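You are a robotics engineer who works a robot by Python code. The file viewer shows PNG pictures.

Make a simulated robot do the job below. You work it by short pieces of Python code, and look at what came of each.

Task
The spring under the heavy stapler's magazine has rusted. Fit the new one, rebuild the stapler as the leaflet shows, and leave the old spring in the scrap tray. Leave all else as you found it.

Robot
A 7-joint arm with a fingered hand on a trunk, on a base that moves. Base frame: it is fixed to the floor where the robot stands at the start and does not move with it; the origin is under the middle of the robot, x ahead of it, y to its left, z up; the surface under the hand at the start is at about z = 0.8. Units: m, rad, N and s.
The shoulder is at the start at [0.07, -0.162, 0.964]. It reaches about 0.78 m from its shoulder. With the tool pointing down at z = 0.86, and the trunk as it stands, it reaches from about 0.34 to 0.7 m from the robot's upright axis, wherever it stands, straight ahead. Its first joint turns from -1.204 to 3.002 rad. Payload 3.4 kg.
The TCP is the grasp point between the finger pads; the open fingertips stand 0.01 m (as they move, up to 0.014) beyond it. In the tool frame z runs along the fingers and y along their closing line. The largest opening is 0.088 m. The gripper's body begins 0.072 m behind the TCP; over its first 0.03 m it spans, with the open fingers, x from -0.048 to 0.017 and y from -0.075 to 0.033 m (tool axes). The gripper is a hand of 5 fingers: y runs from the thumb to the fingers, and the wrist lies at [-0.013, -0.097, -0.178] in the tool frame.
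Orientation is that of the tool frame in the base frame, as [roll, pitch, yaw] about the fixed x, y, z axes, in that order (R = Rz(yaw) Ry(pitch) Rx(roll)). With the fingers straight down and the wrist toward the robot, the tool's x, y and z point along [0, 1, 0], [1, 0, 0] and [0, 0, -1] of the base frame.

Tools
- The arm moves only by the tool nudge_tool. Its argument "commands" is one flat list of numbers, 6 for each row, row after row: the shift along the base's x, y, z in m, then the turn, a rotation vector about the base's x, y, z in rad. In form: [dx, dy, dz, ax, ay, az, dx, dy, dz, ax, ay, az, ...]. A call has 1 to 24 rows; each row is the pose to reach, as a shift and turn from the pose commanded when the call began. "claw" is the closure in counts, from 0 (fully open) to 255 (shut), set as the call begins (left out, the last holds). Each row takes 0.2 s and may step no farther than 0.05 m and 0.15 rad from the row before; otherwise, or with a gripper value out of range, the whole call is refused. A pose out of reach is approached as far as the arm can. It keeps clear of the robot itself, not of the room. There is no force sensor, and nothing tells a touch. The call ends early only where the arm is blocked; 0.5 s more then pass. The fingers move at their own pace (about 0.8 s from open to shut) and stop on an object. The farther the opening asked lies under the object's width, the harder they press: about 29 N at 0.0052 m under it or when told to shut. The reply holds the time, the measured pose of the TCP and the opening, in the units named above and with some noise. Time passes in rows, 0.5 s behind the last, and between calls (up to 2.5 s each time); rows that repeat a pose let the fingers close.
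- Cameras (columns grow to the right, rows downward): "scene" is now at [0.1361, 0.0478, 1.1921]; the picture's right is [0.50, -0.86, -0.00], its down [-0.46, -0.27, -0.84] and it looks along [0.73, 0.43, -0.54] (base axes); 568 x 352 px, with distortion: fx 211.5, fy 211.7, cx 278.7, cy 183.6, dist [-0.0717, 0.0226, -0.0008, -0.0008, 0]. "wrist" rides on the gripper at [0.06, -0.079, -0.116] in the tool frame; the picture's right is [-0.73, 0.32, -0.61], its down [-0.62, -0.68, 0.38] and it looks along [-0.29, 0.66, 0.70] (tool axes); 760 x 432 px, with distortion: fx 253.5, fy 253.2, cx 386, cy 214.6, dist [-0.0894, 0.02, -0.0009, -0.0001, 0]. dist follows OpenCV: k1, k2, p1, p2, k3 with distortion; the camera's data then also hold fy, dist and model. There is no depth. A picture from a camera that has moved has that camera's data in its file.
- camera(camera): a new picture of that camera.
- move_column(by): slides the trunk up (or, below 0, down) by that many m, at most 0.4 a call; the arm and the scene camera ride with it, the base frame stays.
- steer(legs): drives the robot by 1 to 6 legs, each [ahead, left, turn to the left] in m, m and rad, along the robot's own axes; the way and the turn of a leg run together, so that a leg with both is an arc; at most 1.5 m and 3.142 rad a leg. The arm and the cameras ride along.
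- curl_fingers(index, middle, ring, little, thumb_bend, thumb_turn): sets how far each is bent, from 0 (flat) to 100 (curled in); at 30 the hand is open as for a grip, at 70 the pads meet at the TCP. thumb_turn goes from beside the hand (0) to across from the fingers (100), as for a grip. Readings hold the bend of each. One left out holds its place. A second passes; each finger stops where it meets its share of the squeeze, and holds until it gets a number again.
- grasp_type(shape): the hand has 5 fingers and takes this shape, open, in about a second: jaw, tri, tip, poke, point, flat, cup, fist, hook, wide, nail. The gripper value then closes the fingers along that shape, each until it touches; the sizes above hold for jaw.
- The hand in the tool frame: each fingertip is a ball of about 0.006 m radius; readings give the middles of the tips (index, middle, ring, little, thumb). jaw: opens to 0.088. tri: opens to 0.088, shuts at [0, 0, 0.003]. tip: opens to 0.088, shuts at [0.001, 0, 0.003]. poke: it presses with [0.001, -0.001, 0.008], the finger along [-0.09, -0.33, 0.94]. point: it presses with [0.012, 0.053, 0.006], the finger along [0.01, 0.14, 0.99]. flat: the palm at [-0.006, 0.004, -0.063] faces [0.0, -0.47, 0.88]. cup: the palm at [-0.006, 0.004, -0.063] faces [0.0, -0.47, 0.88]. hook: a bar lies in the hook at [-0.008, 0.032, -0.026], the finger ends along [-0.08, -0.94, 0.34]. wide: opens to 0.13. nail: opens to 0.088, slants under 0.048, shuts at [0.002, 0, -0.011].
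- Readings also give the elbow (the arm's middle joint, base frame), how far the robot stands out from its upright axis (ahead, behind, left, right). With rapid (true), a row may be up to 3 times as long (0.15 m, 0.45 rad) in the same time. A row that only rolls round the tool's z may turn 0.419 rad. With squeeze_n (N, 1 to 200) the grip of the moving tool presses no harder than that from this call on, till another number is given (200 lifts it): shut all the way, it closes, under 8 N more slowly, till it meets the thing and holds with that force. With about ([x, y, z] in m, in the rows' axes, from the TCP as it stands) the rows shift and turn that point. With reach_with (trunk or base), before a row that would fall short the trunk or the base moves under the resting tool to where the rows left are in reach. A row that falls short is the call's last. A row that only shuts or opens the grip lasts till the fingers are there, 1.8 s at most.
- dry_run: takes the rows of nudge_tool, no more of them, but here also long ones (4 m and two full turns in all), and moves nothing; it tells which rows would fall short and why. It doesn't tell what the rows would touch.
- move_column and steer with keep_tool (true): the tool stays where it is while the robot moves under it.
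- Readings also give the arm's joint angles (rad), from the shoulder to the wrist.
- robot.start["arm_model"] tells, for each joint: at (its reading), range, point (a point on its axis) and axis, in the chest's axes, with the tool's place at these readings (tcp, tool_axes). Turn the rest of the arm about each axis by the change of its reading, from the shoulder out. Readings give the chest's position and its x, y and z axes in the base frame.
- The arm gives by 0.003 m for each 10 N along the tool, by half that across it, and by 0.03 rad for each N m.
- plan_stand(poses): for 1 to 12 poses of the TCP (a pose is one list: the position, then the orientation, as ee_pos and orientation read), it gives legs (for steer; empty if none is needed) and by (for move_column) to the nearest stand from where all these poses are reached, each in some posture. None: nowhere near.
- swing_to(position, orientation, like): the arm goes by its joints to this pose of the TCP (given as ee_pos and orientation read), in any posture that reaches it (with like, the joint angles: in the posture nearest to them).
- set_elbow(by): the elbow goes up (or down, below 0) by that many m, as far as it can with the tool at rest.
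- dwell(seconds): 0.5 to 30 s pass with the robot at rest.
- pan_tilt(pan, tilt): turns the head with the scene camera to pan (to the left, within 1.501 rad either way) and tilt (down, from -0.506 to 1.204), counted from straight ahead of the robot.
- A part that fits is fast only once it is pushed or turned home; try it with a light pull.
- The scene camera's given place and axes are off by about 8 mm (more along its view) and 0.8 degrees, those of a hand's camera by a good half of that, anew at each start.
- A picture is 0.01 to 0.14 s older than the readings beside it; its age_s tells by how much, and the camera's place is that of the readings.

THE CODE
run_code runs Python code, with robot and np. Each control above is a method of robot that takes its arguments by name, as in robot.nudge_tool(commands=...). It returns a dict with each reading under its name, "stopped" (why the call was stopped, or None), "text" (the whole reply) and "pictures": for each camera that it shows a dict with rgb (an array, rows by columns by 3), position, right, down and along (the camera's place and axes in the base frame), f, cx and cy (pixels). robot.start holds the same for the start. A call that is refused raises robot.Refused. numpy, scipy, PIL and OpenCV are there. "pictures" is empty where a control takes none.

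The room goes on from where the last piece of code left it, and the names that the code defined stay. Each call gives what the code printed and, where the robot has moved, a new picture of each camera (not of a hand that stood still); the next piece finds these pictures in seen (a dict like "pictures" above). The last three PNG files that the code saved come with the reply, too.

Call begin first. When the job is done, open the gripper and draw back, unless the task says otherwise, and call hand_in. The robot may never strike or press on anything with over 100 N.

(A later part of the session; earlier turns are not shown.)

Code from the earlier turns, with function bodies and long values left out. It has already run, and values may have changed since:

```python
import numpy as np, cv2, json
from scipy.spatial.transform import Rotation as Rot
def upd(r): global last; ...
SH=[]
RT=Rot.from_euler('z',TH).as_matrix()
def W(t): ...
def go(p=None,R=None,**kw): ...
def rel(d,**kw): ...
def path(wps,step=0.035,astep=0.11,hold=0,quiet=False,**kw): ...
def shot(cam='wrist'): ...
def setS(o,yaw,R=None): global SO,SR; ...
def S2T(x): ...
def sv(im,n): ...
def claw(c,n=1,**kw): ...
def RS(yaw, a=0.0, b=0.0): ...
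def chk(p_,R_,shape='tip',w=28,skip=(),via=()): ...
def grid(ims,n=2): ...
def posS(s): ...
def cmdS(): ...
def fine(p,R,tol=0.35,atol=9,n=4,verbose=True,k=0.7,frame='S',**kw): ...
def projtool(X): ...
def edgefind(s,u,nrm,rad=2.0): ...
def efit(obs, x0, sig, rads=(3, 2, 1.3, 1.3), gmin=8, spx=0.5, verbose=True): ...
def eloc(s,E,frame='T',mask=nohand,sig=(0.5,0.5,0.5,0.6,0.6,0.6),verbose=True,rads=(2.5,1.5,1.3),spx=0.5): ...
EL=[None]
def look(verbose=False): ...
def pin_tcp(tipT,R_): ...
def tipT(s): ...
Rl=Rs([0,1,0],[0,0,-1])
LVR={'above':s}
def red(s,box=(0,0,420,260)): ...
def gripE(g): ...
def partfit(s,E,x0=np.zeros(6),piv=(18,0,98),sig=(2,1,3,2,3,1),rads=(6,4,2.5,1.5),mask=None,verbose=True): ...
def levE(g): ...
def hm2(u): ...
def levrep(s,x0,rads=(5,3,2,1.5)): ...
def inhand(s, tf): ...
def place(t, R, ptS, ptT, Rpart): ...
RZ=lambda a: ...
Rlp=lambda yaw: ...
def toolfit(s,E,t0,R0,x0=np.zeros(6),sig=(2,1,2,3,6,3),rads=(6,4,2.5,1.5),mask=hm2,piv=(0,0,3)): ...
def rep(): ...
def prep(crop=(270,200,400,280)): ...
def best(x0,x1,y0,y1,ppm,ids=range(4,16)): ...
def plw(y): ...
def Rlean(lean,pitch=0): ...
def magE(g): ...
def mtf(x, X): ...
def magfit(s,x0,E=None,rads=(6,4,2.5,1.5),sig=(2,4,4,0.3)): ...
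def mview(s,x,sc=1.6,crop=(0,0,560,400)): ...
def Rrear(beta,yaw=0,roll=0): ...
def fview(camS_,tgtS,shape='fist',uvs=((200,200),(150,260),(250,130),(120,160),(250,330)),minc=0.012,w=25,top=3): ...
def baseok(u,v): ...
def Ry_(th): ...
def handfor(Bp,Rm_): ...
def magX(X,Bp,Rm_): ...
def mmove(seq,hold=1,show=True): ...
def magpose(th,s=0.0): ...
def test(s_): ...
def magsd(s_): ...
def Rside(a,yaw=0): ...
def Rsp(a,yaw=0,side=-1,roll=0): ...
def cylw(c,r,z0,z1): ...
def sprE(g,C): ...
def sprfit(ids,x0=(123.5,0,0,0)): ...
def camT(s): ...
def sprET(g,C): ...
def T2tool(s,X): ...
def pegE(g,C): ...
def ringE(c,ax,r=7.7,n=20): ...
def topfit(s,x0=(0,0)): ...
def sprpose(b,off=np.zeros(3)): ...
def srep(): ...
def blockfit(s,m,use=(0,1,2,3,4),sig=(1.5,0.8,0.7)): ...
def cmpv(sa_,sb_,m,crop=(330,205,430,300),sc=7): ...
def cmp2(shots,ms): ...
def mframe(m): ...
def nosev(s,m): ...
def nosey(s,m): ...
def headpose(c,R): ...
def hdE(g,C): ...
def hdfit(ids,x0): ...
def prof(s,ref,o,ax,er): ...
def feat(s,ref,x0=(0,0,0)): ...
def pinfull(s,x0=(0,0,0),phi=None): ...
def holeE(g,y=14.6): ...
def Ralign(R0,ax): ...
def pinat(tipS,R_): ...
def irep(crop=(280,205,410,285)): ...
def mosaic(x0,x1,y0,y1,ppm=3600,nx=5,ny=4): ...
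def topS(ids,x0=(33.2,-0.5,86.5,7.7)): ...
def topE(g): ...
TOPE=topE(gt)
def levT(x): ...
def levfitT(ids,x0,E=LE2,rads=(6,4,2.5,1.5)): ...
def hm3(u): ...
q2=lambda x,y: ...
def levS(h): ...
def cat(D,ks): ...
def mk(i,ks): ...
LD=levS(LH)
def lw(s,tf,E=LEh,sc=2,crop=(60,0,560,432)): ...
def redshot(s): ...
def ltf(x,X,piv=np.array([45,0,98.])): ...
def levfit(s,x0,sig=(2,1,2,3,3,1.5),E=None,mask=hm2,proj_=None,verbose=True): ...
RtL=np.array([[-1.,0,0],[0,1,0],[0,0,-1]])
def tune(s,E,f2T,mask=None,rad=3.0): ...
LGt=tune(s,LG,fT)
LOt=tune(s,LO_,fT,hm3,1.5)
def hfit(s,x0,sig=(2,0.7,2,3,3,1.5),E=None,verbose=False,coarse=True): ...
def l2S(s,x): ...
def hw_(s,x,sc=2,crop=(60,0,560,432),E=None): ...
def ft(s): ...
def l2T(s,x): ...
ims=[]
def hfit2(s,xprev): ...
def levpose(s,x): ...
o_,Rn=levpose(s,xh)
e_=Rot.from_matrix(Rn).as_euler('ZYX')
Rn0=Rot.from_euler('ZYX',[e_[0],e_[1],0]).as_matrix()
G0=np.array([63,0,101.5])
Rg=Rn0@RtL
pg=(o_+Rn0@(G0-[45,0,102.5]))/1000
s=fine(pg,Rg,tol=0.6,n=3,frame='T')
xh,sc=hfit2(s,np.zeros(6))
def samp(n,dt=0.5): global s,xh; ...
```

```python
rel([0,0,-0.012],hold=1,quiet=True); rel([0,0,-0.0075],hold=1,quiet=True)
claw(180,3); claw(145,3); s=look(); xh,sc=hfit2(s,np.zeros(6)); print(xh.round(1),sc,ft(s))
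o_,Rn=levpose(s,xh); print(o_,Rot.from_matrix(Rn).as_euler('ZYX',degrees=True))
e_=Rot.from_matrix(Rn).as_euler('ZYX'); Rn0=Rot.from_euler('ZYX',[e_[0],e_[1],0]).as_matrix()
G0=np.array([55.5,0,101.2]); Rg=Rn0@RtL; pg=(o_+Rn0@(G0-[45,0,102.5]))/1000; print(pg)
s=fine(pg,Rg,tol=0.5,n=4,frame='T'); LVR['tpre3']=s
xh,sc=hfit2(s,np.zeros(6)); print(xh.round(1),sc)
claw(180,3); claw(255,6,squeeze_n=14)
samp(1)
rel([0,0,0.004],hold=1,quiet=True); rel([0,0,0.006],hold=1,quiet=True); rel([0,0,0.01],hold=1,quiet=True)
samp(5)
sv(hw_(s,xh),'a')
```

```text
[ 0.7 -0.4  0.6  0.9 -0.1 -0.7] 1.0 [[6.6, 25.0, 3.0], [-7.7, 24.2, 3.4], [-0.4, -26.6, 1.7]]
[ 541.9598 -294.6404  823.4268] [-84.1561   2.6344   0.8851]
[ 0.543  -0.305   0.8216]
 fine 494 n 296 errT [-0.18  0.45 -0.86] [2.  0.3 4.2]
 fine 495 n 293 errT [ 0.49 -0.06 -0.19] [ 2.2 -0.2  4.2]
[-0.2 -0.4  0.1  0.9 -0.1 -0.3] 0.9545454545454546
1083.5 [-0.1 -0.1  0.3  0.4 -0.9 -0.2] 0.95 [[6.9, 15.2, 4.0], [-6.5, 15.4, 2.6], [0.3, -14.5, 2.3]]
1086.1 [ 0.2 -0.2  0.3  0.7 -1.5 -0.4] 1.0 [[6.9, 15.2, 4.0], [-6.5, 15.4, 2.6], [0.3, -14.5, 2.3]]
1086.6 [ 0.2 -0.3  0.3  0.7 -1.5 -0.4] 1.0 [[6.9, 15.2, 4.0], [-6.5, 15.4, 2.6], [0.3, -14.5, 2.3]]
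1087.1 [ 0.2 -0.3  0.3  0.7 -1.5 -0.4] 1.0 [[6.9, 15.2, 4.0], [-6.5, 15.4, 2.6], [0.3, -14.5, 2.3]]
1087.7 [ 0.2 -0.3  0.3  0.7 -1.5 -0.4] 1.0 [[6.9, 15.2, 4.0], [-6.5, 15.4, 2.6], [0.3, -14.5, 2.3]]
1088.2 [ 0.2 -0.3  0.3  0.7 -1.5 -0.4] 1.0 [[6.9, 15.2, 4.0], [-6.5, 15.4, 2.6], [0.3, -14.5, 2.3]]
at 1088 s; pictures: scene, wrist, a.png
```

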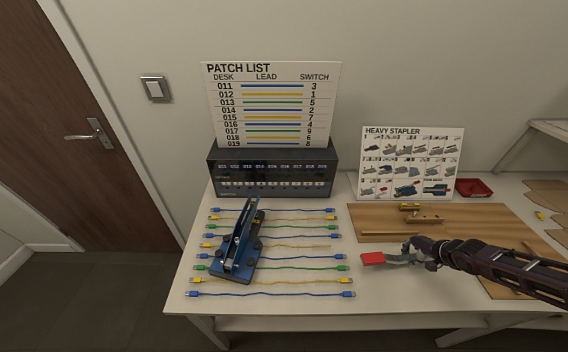

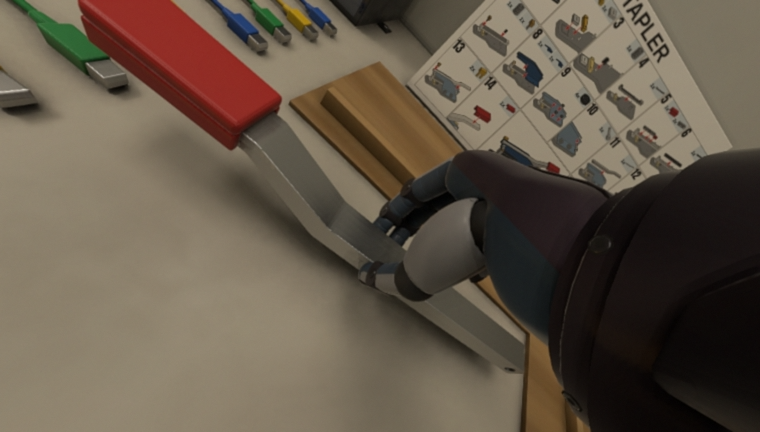

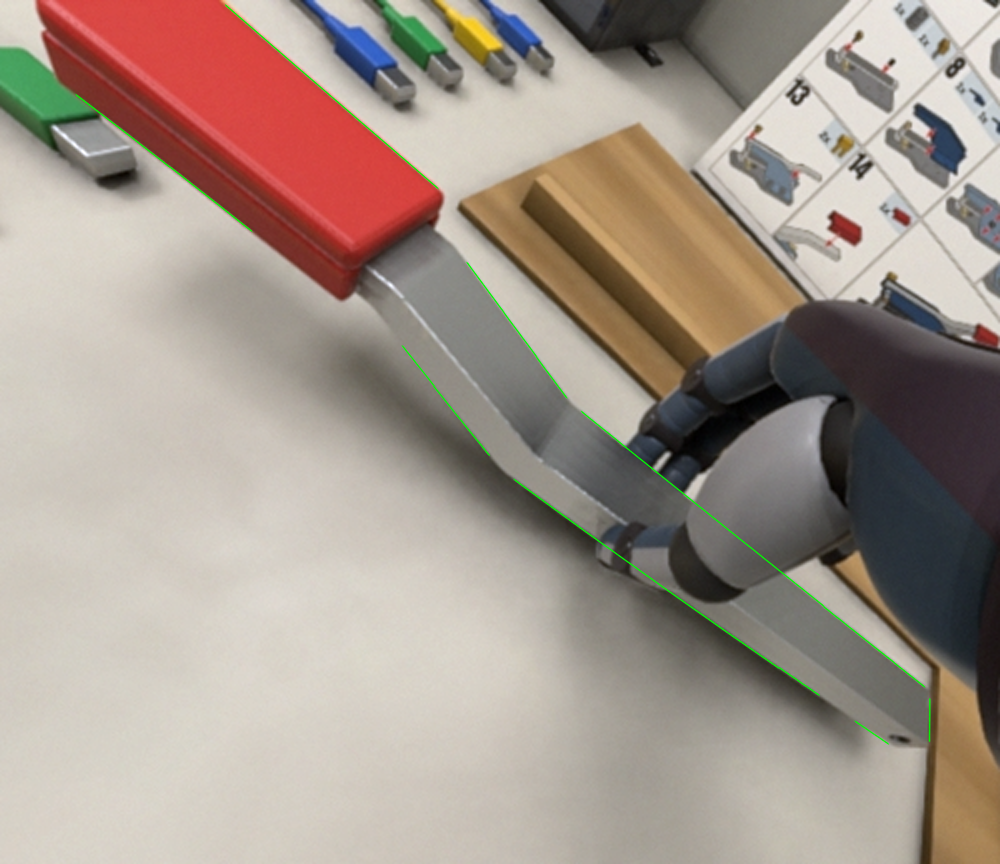

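```python
rel([0,0,0.01],quiet=True); path([(W([0.545,-0.29,0.975]),RT@RS(0.1))],step=0.012,astep=0.03)
s=shot(); xh,sc=hfit2(s,xh); print(xh.round(1),sc)
pH1=S2T([28,0,175])
print(chk([0.548,-0.049,0.98],RS(0.5),'tri',21), chk(pH1,Rl,'tri',21,via=[([0.548,-0.049,0.98],RS(0.5))]))
path([(W([0.548,-0.049,0.98]),RT@RS(0.5)),(W(pH1),RT@Rl)],step=0.014,astep=0.035,hold=2)
s=look(True); xh,sc=hfit2(s,xh); print(xh.round(1),sc,ft(s))
sv(hw_(s,xh),'a')
```

```text
at T [ 0.545  -0.292   0.9769] err mm(T) [ 0.  -2.   1.9] ang [ 0.002 -0.004  0.001] w 0.0173 q [1.604, 1.545, -1.852, 1.894, 1.262, -0.712, 0.372]
[ 0.2 -0.1 -0.2  0.3 -2.1 -0.1] 0.9545454545454546
((np.float64(0.12389472985440947), 'lever'), np.float64(0.30926492376477377), array([ 1.5661,  1.0782, -1.824 ,  2.204 ,  0.9354, -0.8797,  0.8483])) ((np.float64(0.06512240476283394), 'plR'), np.float64(0.30926492376477377), array([ 1.5395,  0.2033, -1.7751,  1.5153,  1.5574, -0.7147, -0.0093]))
at T [0.582  0.2345 0.9757] err mm(T) [0.1 1.2 0.7] ang [ 0.005  0.001 -0.004] w 0.0174 q [1.543, 0.206, -1.794, 1.522, 1.552, -0.691, 0.005]
loc 503 n 15 / 19 med 0.52 shift [-0.1 -0.3  0.2]
[ 0.7 -0.7  0.1  0.2 -2.4  0.5] 0.8181818181818182 [[7.1, 14.7, 2.4], [-7.9, 15.2, 3.0], [0.2, -15.6, 2.1]]
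at 1101 s; pictures: scene, wrist, a.png
```

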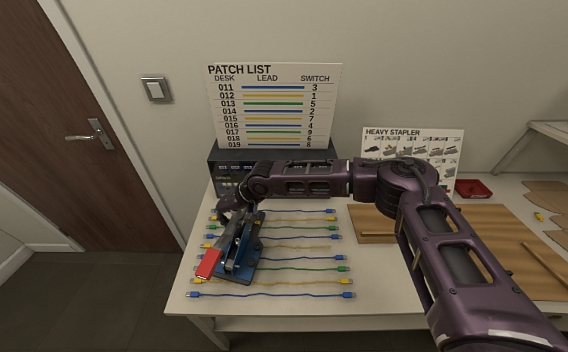

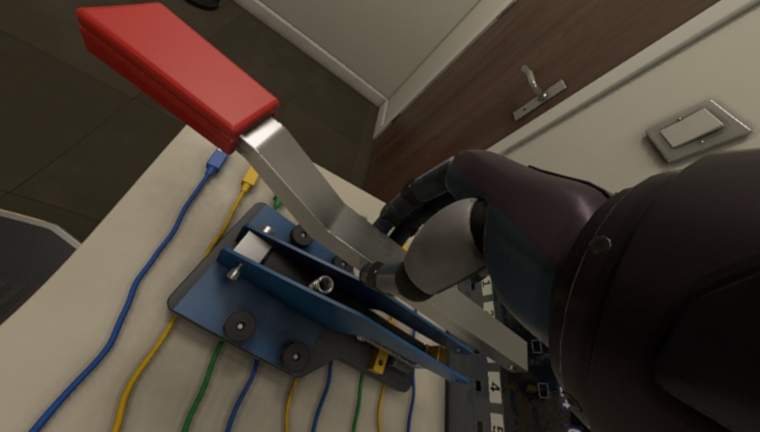

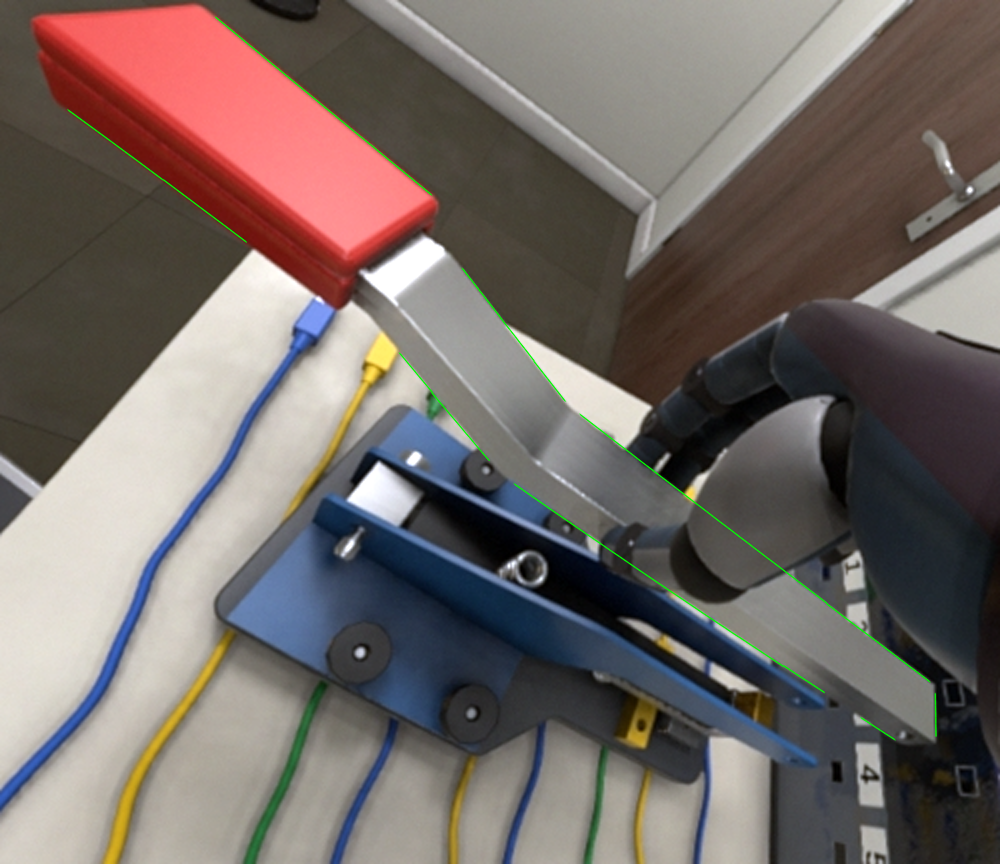

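```python
NE=np.array([e for e in TOPE if e[0,1]<0 or e[1,0]<5])
def ELS(s): return eloc(s,NE,frame='S',mask=hm2,verbose=False,rads=(1.5,1.2,1.2))
EL[0]=ELS
def lstate(s,x):
    f_=l2S(s,x); a_=np.array([95,0,86.8]); o_=f_(a_); Rn=np.array([f_(a_+e)-o_ for e in np.eye(3)]).T
    return o_,Rot.from_matrix(Rn).as_euler('ZYX',degrees=True),f_([214,0,86.8])
def lrep(E=None,show=True):
    global xh,s
    s=look(); xh=hfit(s,xh,E=E,coarse=False); o_,e_,n_=lstate(s,xh)
    print(s['id'],'ref',o_.round(1),'yaw,pitch,roll',e_.round(2),'nose',n_.round(1),'| tcp',posS(s).round(1),'cmd',cmdS().round(1),'xh',xh.round(1))
    if show: ims.append(hw_(s,xh,2.2,(200,150,560,432)))
    return o_,e_,n_
def lpose(P_,pitch=0,yaw=0,roll=0,ref=(95,0,86.8)):
    Rp=Rot.from_euler('ZYX',[yaw,pitch,roll],degrees=True).as_matrix()
    Rin=RtL.T@Rot.from_rotvec(np.radians(xh[3:])).as_matrix(); tin=(ltf(xh,ref)-G0)@RtL
    Rt=SR@Rp@Rin.T; return S2T(P_)-Rt@tin/1000,Rt
ims=[]; lrep()
p_,R_=lpose([68,0,125],-5); path([(W(p_),RT@R_)],step=0.01,astep=0.03,hold=2); lrep()
p_,R_=lpose([68,0,112],-5); s=fine(p_,R_,tol=0.3,atol=4,n=4); lrep()
sv(grid(ims),'a')
```

```text
504 ref [ 68.7   0.1 163.1] yaw,pitch,roll [ 0.19 -2.2   0.4 ] nose [187.6   0.5 167.7] | tcp [ 28.2   0.5 175.4] cmd [ 28.   0. 175.] xh [ 0.6 -0.7  0.1  0.1 -2.4  0.5]
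at T [0.5804 0.2334 0.9338] err mm(T) [-0.5 -0.8 -1.5] ang [0.007 0.002 0.004] w 0.0174 q [1.473, 0.187, -1.862, 1.504, 1.403, -0.609, 0.068]
505 ref [ 68.5  -3.  125.6] yaw,pitch,roll [-0.6  -4.34  3.78] nose [187.1  -4.2 134.6] | tcp [ 27.8  -0.8 134.4] cmd [ 26.9   0.6 135.3] xh [ 0.4 -2.5  2.2  3.4 -2.  -0.2]
 fine 506 n 19 errS [-0.48 -0.05  0.24] [ 1.  -1.9 -4.3]
 fine 507 n 22 errS [ 0.49 -0.07  0.37] [ 0.9 -0.   5.1]
 fine 508 n 18 errS [ 0.65 -0.31  0.47] [ 1.2 -0.4  4.5]
 fine 509 n 17 errS [-0.78 -0.52  0.21] [ 1.7  0.1 -4.9]
510 ref [ 67.1  -1.2 112.9] yaw,pitch,roll [-0.75 -6.44 -2.79] nose [185.3  -2.7 126.3] | tcp [ 26.5   2.  120.4] cmd [ 27.3   2.6 120.2] xh [ 0.1 -1.9  1.6  0.5 -3.4 -0.7]
at 1106 s; pictures: scene, wrist, a.png
```

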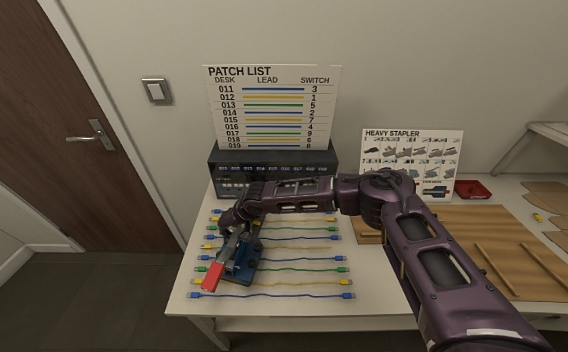

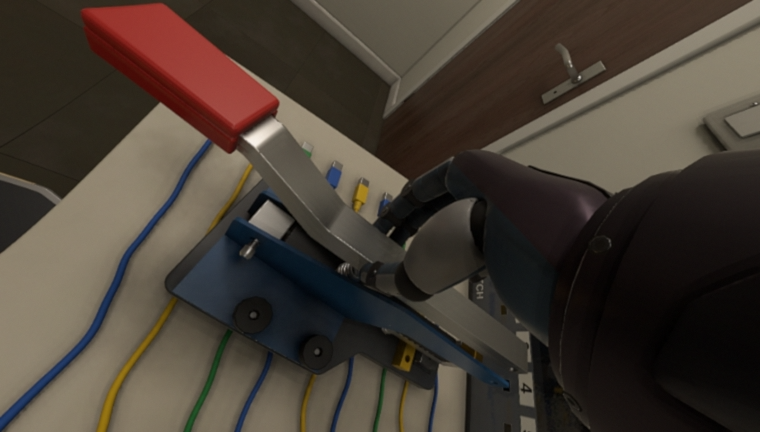

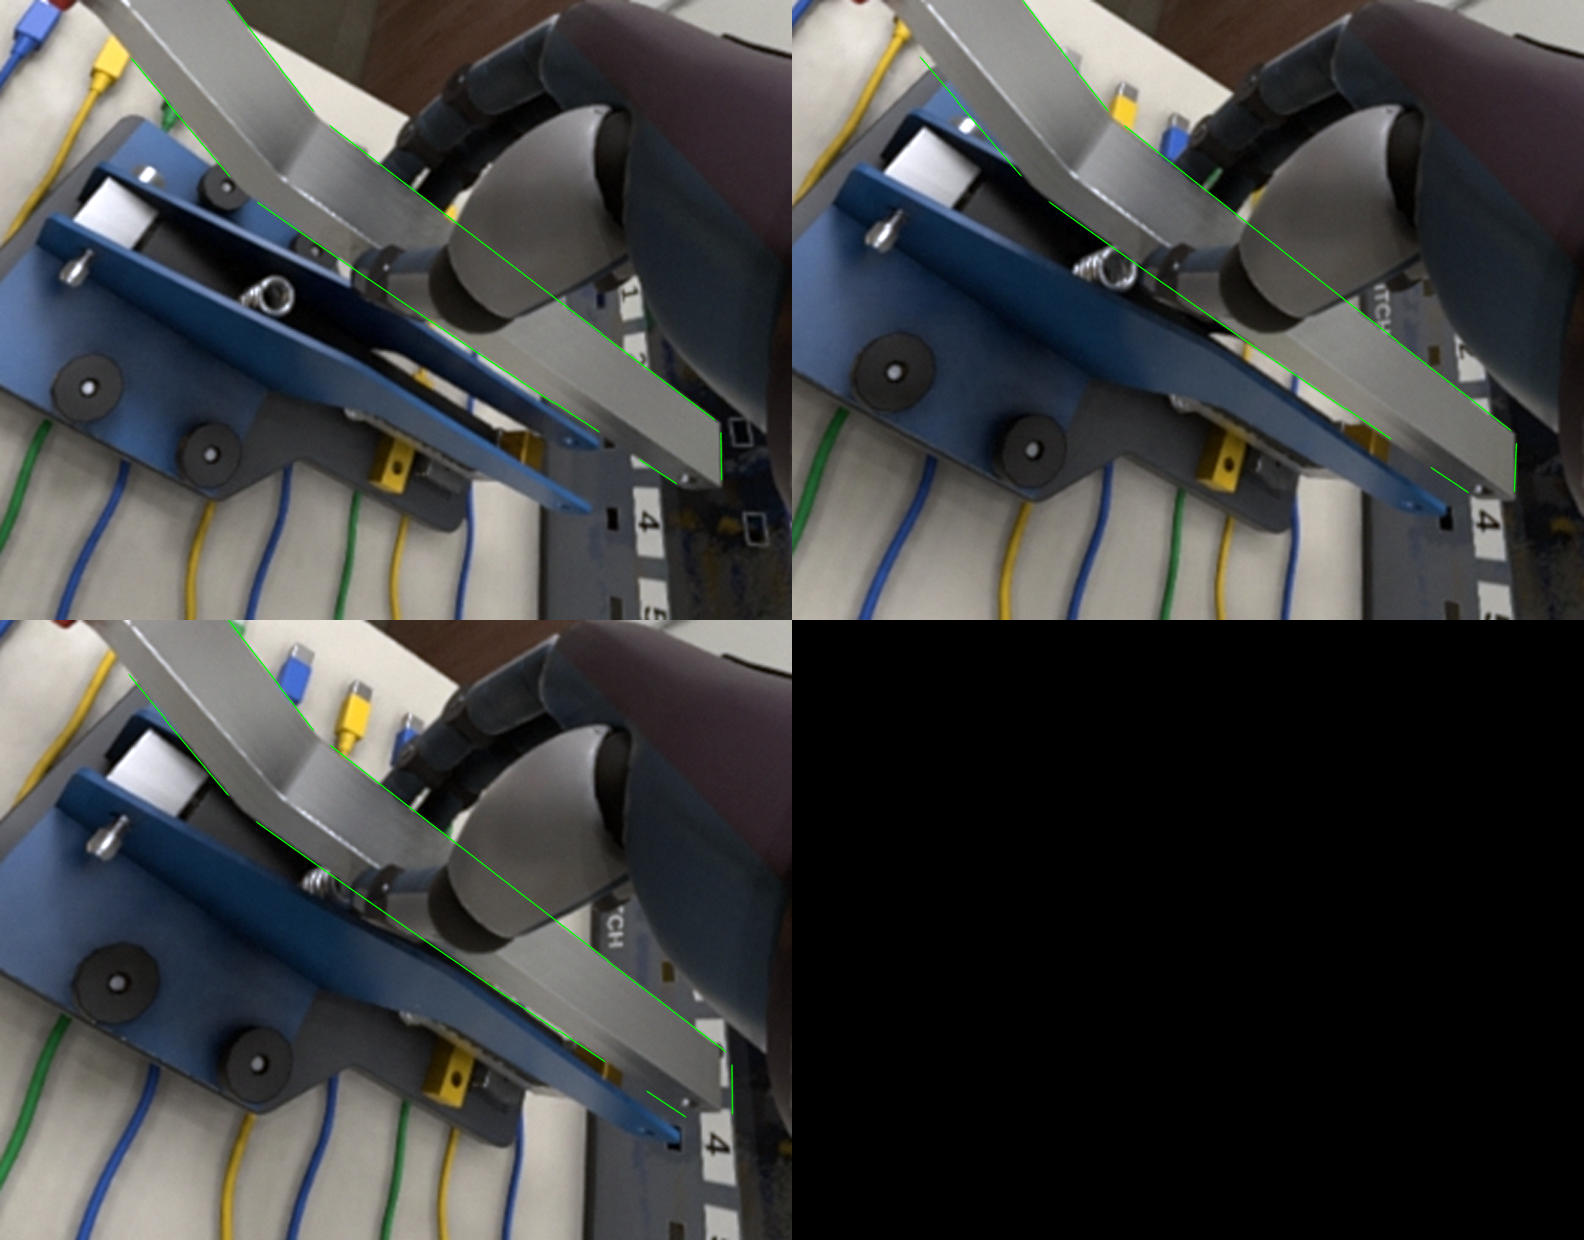

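```python
XH0=np.array([0.3,-0.3,0.1,0.5,-2.3,0.2])
ER=cat(LD,['grip'])[[6,7]]
def hfit3(s,x0,E=None,sig=(0.2,0.12,0.15,0.3,1.5,1.0),rads=(2.5,1.5,1.2),verbose=False):
    pr_=lambda X:projtool((X-G0)@RtL); EE=np.vstack([LGt,LOt if E is None else E]); x0=np.array(x0,float); x0[:4]=XH0[:4]
    return efit([(s,lambda x:pr_(ltf(x,EE.reshape(-1,3))).reshape(-1,2,2),hm2)],x0,sig,rads=rads,gmin=5,verbose=verbose,spx=1.0)
def lrep(E=None,show=True,new=True,**kw):
    global xh,s
    if new: s=look()
    xh=hfit3(s,xh,E=E,**kw); o_,e_,n_=lstate(s,xh)
    print(s['id'],'ref',o_.round(1),'yaw,pitch,roll',e_.round(2),'nose',n_.round(1),'| tcp',posS(s).round(1),'cmd',cmdS().round(1),'xh',xh.round(1))
    if show: ims.append(hw_(s,xh,2.2,(200,150,560,432)))
    return o_,e_,n_
ims=[]; xh=XH0.copy()
for i in (502,504,505,510):
    s=SH[i]; lrep(new=False); print(ft(s))
sv(grid(ims),'a')
```

```text
502 ref [ 140.2 -554.8  164. ] yaw,pitch,roll [-69.55  -2.02   0.67] nose [ 181.7 -666.2  168.2] | tcp [ 126.3 -517.1  176.6] cmd [ 27.3   2.6 120.2] xh [ 0.3 -0.3  0.1  0.3 -2.1 -0.2]
[[6.7, 15.2, 4.0], [-6.5, 15.4, 2.6], [0.3, -14.5, 2.3]]
504 ref [ 68.4   0.4 163. ] yaw,pitch,roll [ 0.12 -2.28  0.81] nose [187.3   0.6 167.8] | tcp [ 28.2   0.5 175.4] cmd [ 27.3   2.6 120.2] xh [ 0.3 -0.4 -0.   0.5 -2.5  0.5]
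[[7.1, 14.7, 2.4], [-7.9, 15.2, 3.0], [0.2, -15.6, 2.1]]
505 ref [ 68.5  -2.1 124.1] yaw,pitch,roll [-1.32 -5.16  0.83] nose [187.   -4.8 134.8] | tcp [ 27.8  -0.8 134.4] cmd [ 27.3   2.6 120.2] xh [ 0.3 -0.4 -0.   0.4 -2.8 -0.9]
[[7.1, 14.7, 2.4], [-7.9, 15.2, 3.0], [0.5, -15.6, 2.2]]
510 ref [ 67.2   0.8 110.4] yaw,pitch,roll [-0.08 -5.57 -2.88] nose [185.7   0.6 121.9] | tcp [ 26.5   2.  120.4] cmd [ 27.3   2.6 120.2] xh [ 0.2 -0.4 -0.1  0.5 -2.6 -0. ]
[[7.1, 14.7, 2.4], [-7.9, 15.2, 3.0], [0.0, -15.8, 1.7]]
at 1106 s; pictures: a.png
```

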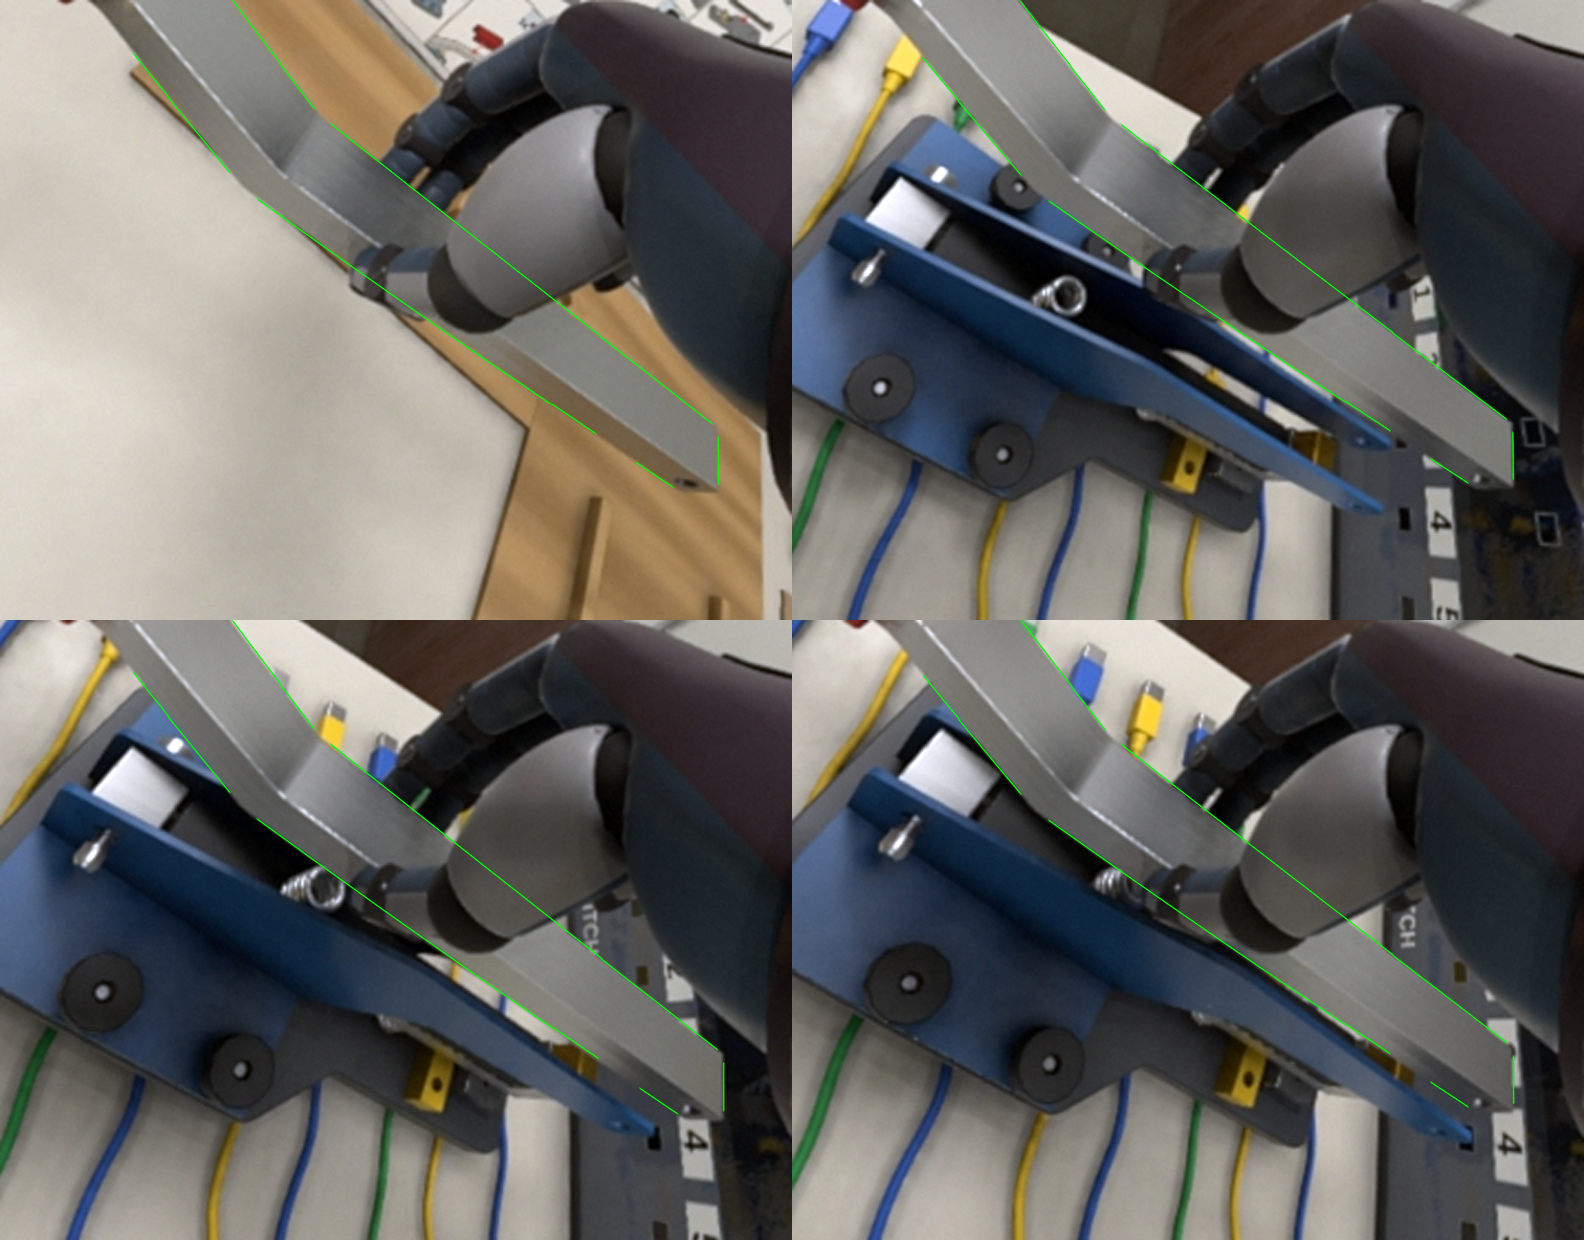

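```python
ims=[]
p_,R_=lpose([68,-0.8,109.5],-5,0,-2.5); s=fine(p_,R_,tol=0.3,atol=7,n=3); lrep(new=False,show=False)
xfix=xh.copy()
def lgo(P_,pitch,yaw,roll,hold=0,**kw):
    global xh
    t=xh; xh=xfix; p_,R_=lpose(P_,pitch,yaw,roll); xh=t; go(p_,R_,hold=hold,quiet=True,**kw)
for y,z in [(-0.8,107.5),(-0.6,106.3),(-0.1,105.8),(0.5,105.3),(0.8,104.5)]:
    lgo([68,y,z],-5,0,-2.5); print((y,z),end=' '); lrep(show=z<106)
sv(grid(ims),'a')
```

```text
fine 511 n 22 errS [-0.13 -0.67  0.35] [ 0.6  2.7 -1.6]
 fine 512 n 17 errS [-0.24 -0.57  0.13] [ 0.4  2.9 -1.8]
 fine 513 n 21 errS [ 0.5   0.03 -0.14] [ 0.   2.7 -2.1]
513 ref [ 68.5  -0.9 109.2] yaw,pitch,roll [-0.12 -4.86 -2.52] nose [187.   -1.1 119.3] | tcp [ 27.8   0.3 119.8] cmd [ 27.3   0.3 120. ] xh [ 0.3 -0.5 -0.1  0.5 -2.6 -0. ]
(-0.8, 107.5) 514 ref [ 68.   -1.8 107.9] yaw,pitch,roll [-0.11 -5.05 -2.53] nose [186.5  -2.  118.4] | tcp [ 27.3  -0.6 118.3] cmd [ 27.3   0.3 118. ] xh [ 0.2 -0.5 -0.1  0.5 -2.8 -0. ]
(-0.6, 106.3) 515 ref [ 68.6  -1.3 107.3] yaw,pitch,roll [-0.21 -5.97 -2.49] nose [187.   -1.8 119.6] | tcp [ 27.8  -0.  116.9] cmd [ 27.3   0.5 116.8] xh [ 0.3 -0.5 -0.2  0.5 -3.7 -0.2]
(-0.1, 105.8) 516 ref [ 68.4  -1.  107.3] yaw,pitch,roll [-0.22 -6.58 -2.45] nose [186.7  -1.5 120.9] | tcp [ 27.6   0.3 116.4] cmd [ 27.3   1.  116.3] xh [ 0.3 -0.5 -0.2  0.5 -4.3 -0.2]
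(0.5, 105.3) 517 ref [ 68.6   0.6 106.3] yaw,pitch,roll [-0.23 -6.28 -2.38] nose [186.8   0.1 119.3] | tcp [ 27.7   1.9 115.6] cmd [ 27.3   1.6 115.8] xh [ 0.3 -0.5 -0.1  0.6 -4.  -0.2]
(0.8, 104.5) 518 ref [ 68.3   0.6 105.2] yaw,pitch,roll [-0.26 -4.95 -2.42] nose [186.9   0.1 115.5] | tcp [ 27.7   1.9 115.7] cmd [ 27.3   1.9 115. ] xh [ 0.3 -0.5 -0.1  0.5 -2.7 -0.2]
at 1109 s; pictures: scene, wrist, a.png
```

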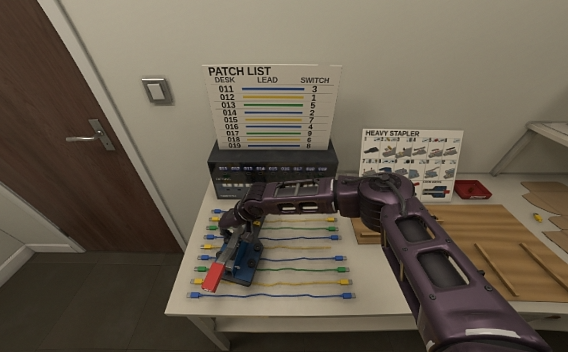

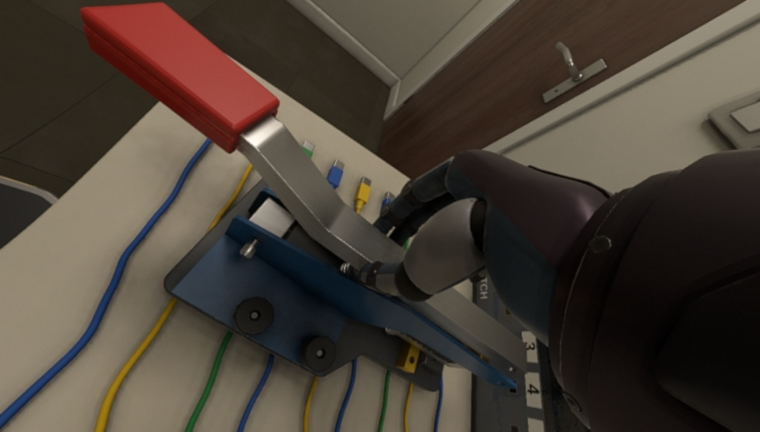

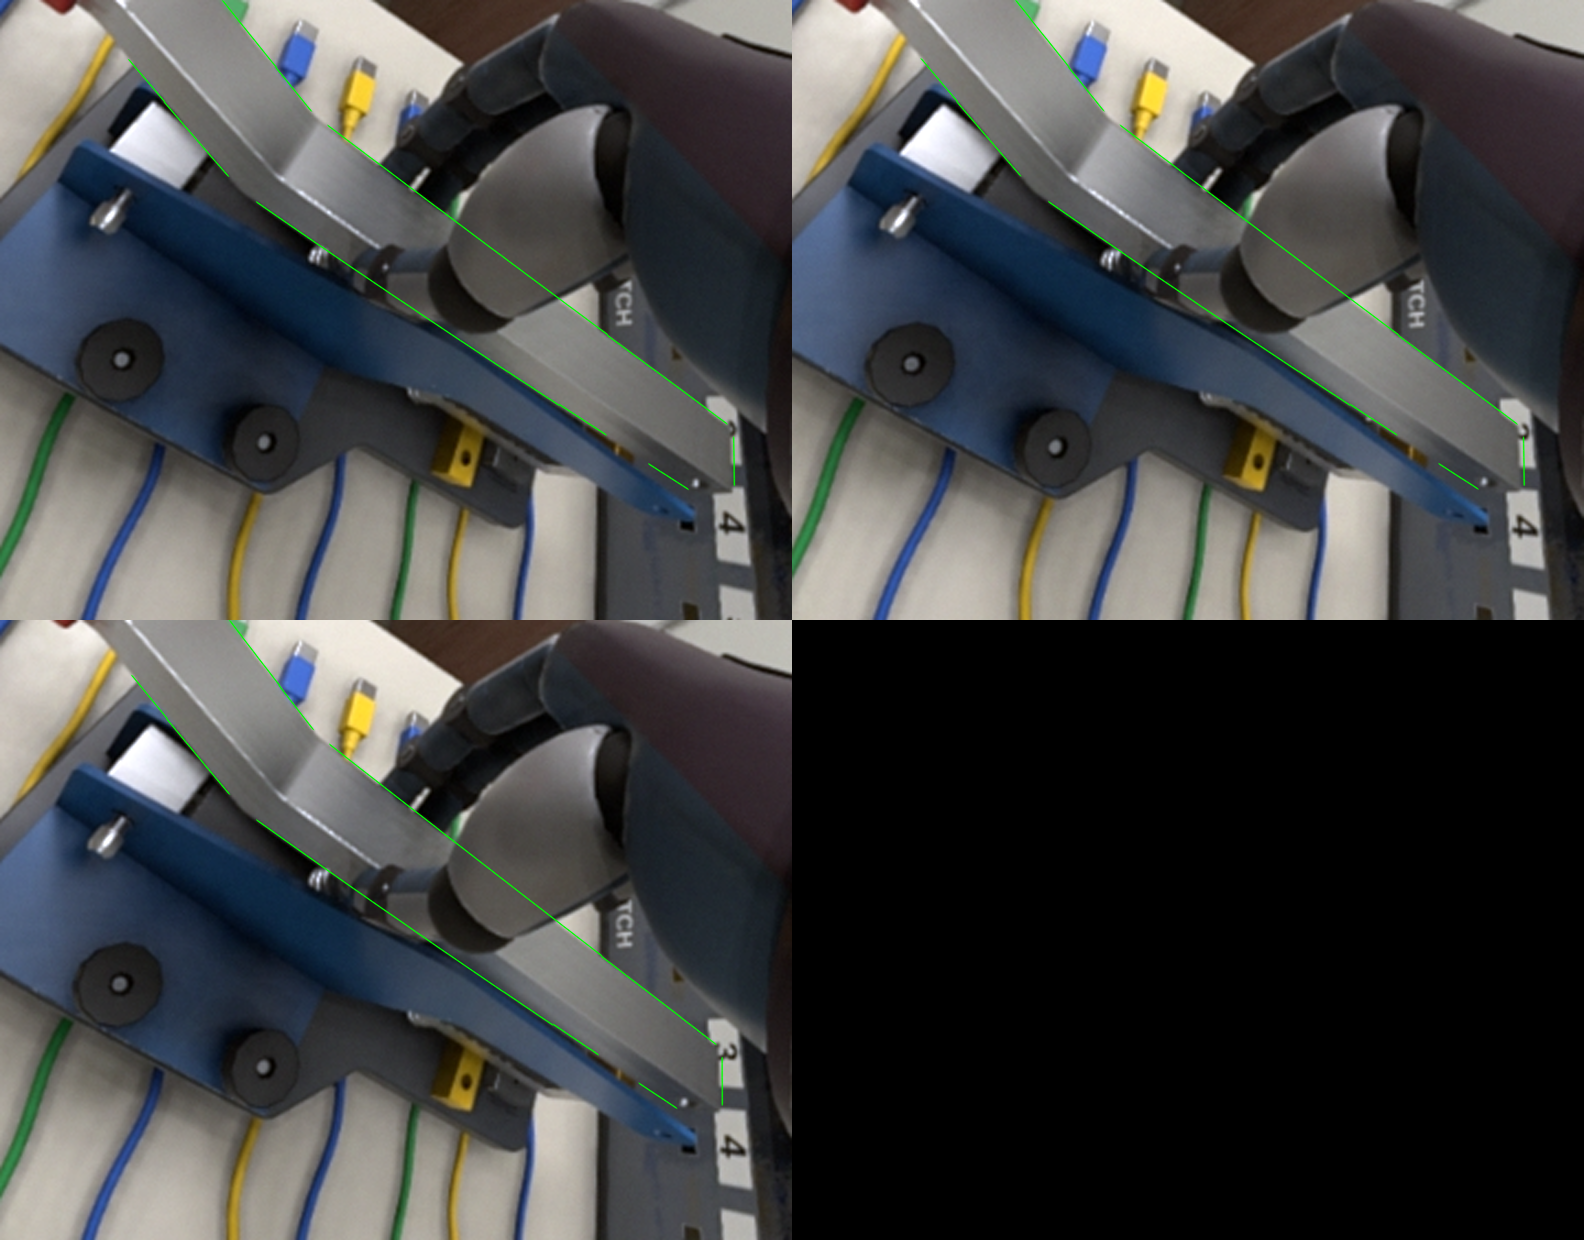

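```python
ims=[]
EIN=np.array([e for e in LOt if e[:,0].max()<50 or e[:,0].min()>211])
for y,z,ro in [(0.6,103,-1.2),(0.4,101,-0.3),(0.3,98.5,0),(0.3,96,0)]:
    lgo([68,y,z],-5,0,ro); print((y,z),end=' '); o_,e_,n_=lrep(E=EIN,show=z<102)
    if abs(xh[4]-xfix[4])>1.8: break
sv(grid(ims),'a')
```

```text
(0.6, 103) 519 ref [ 68.8   0.6 103.1] yaw,pitch,roll [-0.08 -5.5  -1.2 ] nose [187.3   0.4 114.5] | tcp [ 28.1   1.4 113.1] cmd [ 27.3   1.4 113.5] xh [ 0.2 -0.4 -0.1  0.4 -3.1  0.1]
(0.4, 101) 520 ref [ 69.1   0.5 101.5] yaw,pitch,roll [-0.15 -5.23 -0.49] nose [187.6   0.2 112.4] | tcp [ 28.4   1.1 111.8] cmd [ 27.3   1.  111.5] xh [ 0.2 -0.4 -0.1  0.4 -3.1  0.1]
(0.3, 98.5) 521 ref [68.7  0.2 99.3] yaw,pitch,roll [-0.19 -5.41  0.09] nose [187.2  -0.2 110.5] | tcp [ 28.    0.8 109.4] cmd [ 27.3   0.8 109. ] xh [ 0.2 -0.4 -0.1  0.4 -3.1  0.1]
(0.3, 96) 522 ref [68.9 -0.  97.5] yaw,pitch,roll [-0.2  -5.27  0.02] nose [187.4  -0.5 108.4] | tcp [ 28.2   0.5 107.7] cmd [ 27.3   0.8 106.5] xh [ 0.3 -0.4 -0.1  0.5 -3.1  0.1]
at 1112 s; pictures: scene, wrist, a.png
```

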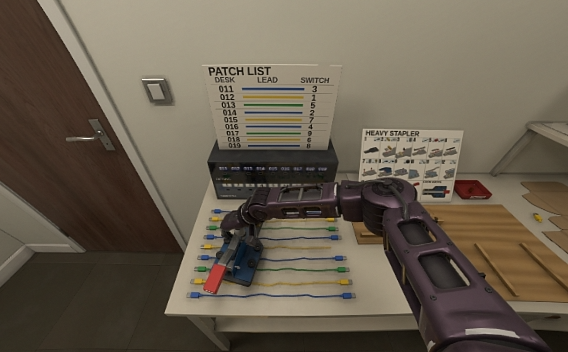

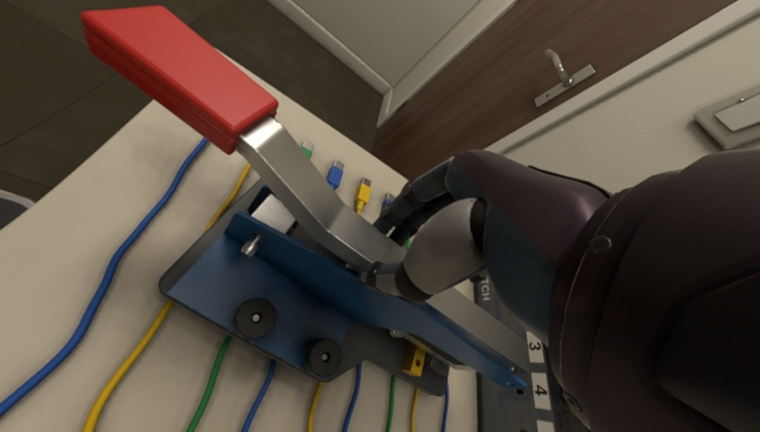

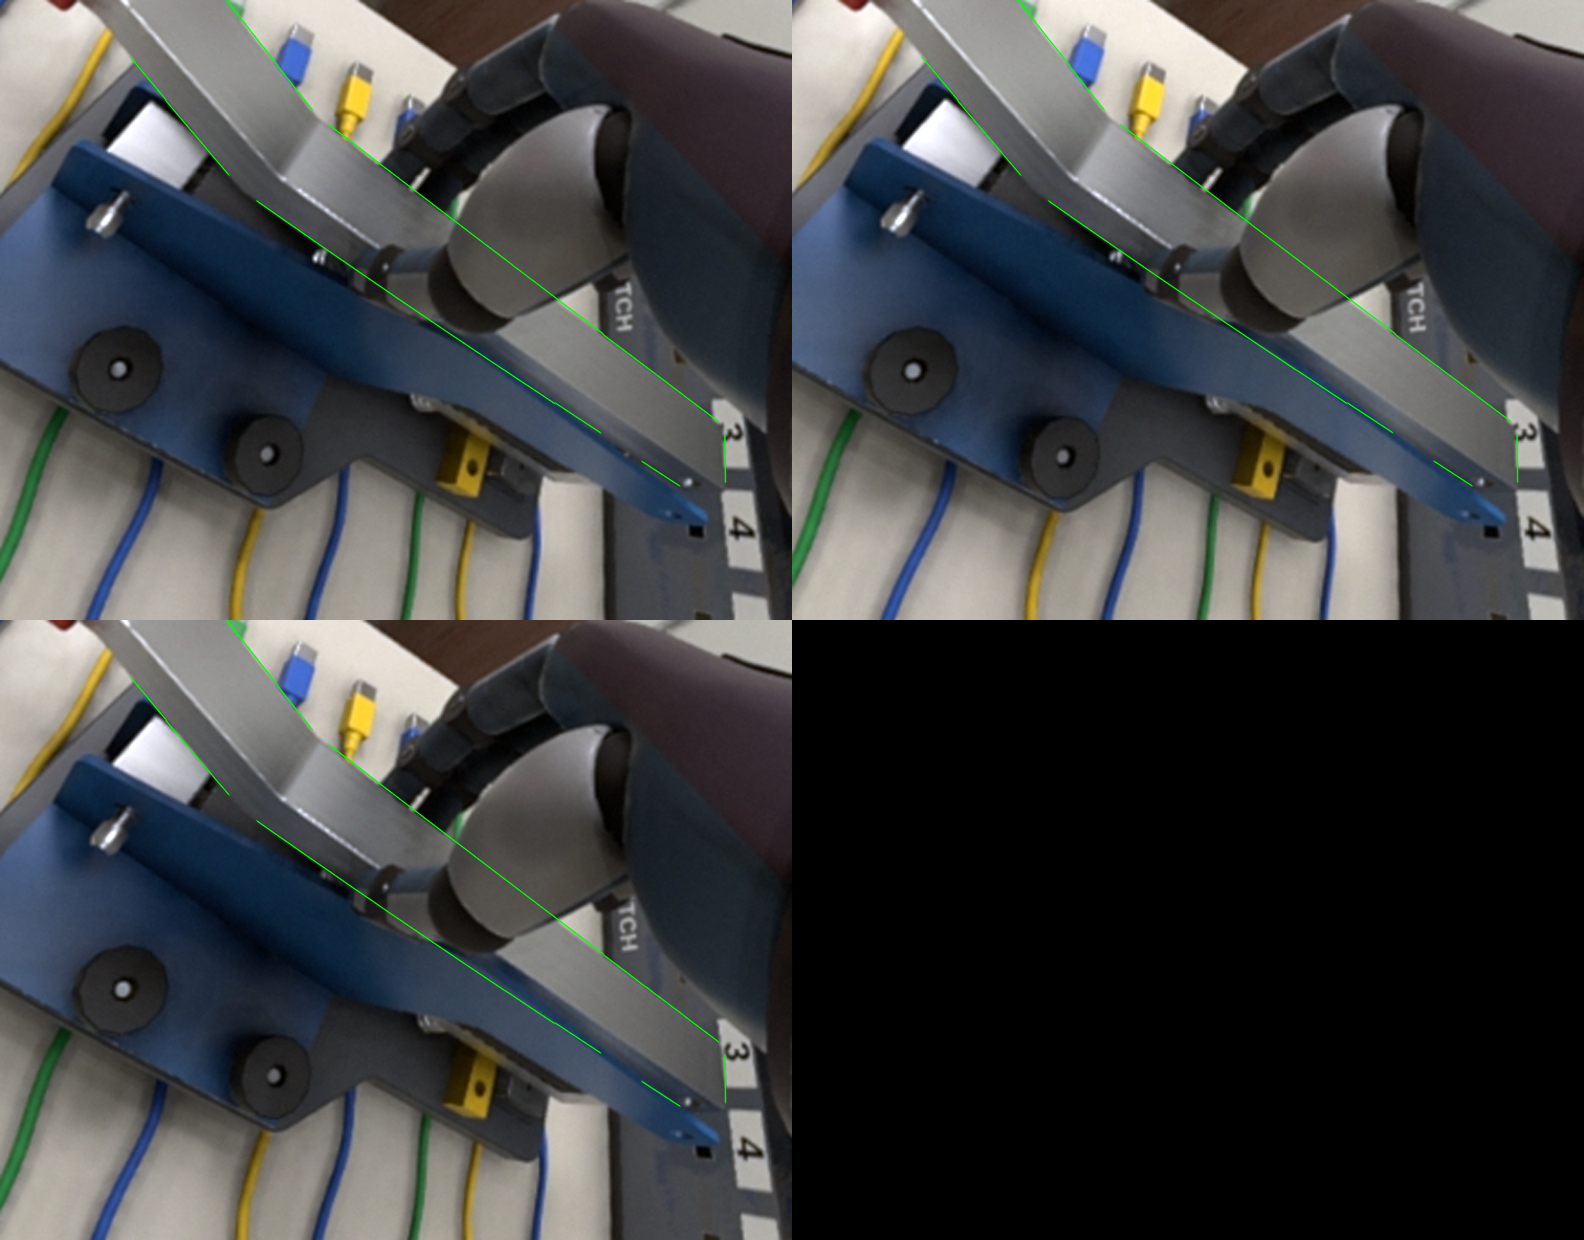

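```python
ims=[]
for z,pi in [(94.8,-3.2),(93.3,-1.2),(92.2,0.6),(91.0,2.2)]:
    lgo([68,0.3,z],pi,0,0); print((z,pi),end=' '); xh[4]=-3.1; o_,e_,n_=lrep(E=EIN)
    if abs(xh[4]-xfix[4])>2.2: break
sv(grid(ims),'a')
```

```text
(94.8, -3.2) 523 ref [68.5 -0.1 96.5] yaw,pitch,roll [-0.04 -3.82  0.12] nose [187.2  -0.1 104.4] | tcp [ 28.1   0.3 107.7] cmd [ 27.7   0.8 106.6] xh [ 0.3 -0.4 -0.   0.4 -3.3  0.2]
(93.3, -1.2) 524 ref [68.6  0.6 94.7] yaw,pitch,roll [-0.01 -1.41  0.1 ] nose [187.6   0.6  97.6] | tcp [ 28.7   1.  107.6] cmd [ 28.1   0.8 106.5] xh [ 0.2 -0.4 -0.1  0.4 -3.   0.2]
(92.2, 0.6) 525 ref [69.   1.  93.6] yaw,pitch,roll [ 0.11 -0.28 -0.01] nose [188.    1.3  94.2] | tcp [ 29.4   1.4 107.2] cmd [ 28.5   0.8 106.6] xh [ 0.2 -0.4 -0.1  0.4 -3.9  0.2]
(91.0, 2.2) 526 ref [68.7  0.1 92.4] yaw,pitch,roll [0.11 1.64 0.04] nose [187.7   0.3  89. ] | tcp [ 29.6   0.4 107.4] cmd [ 29.    0.8 106.5] xh [ 0.2 -0.4 -0.1  0.4 -3.3  0.2]
at 1115 s; pictures: scene, wrist, a.png
```

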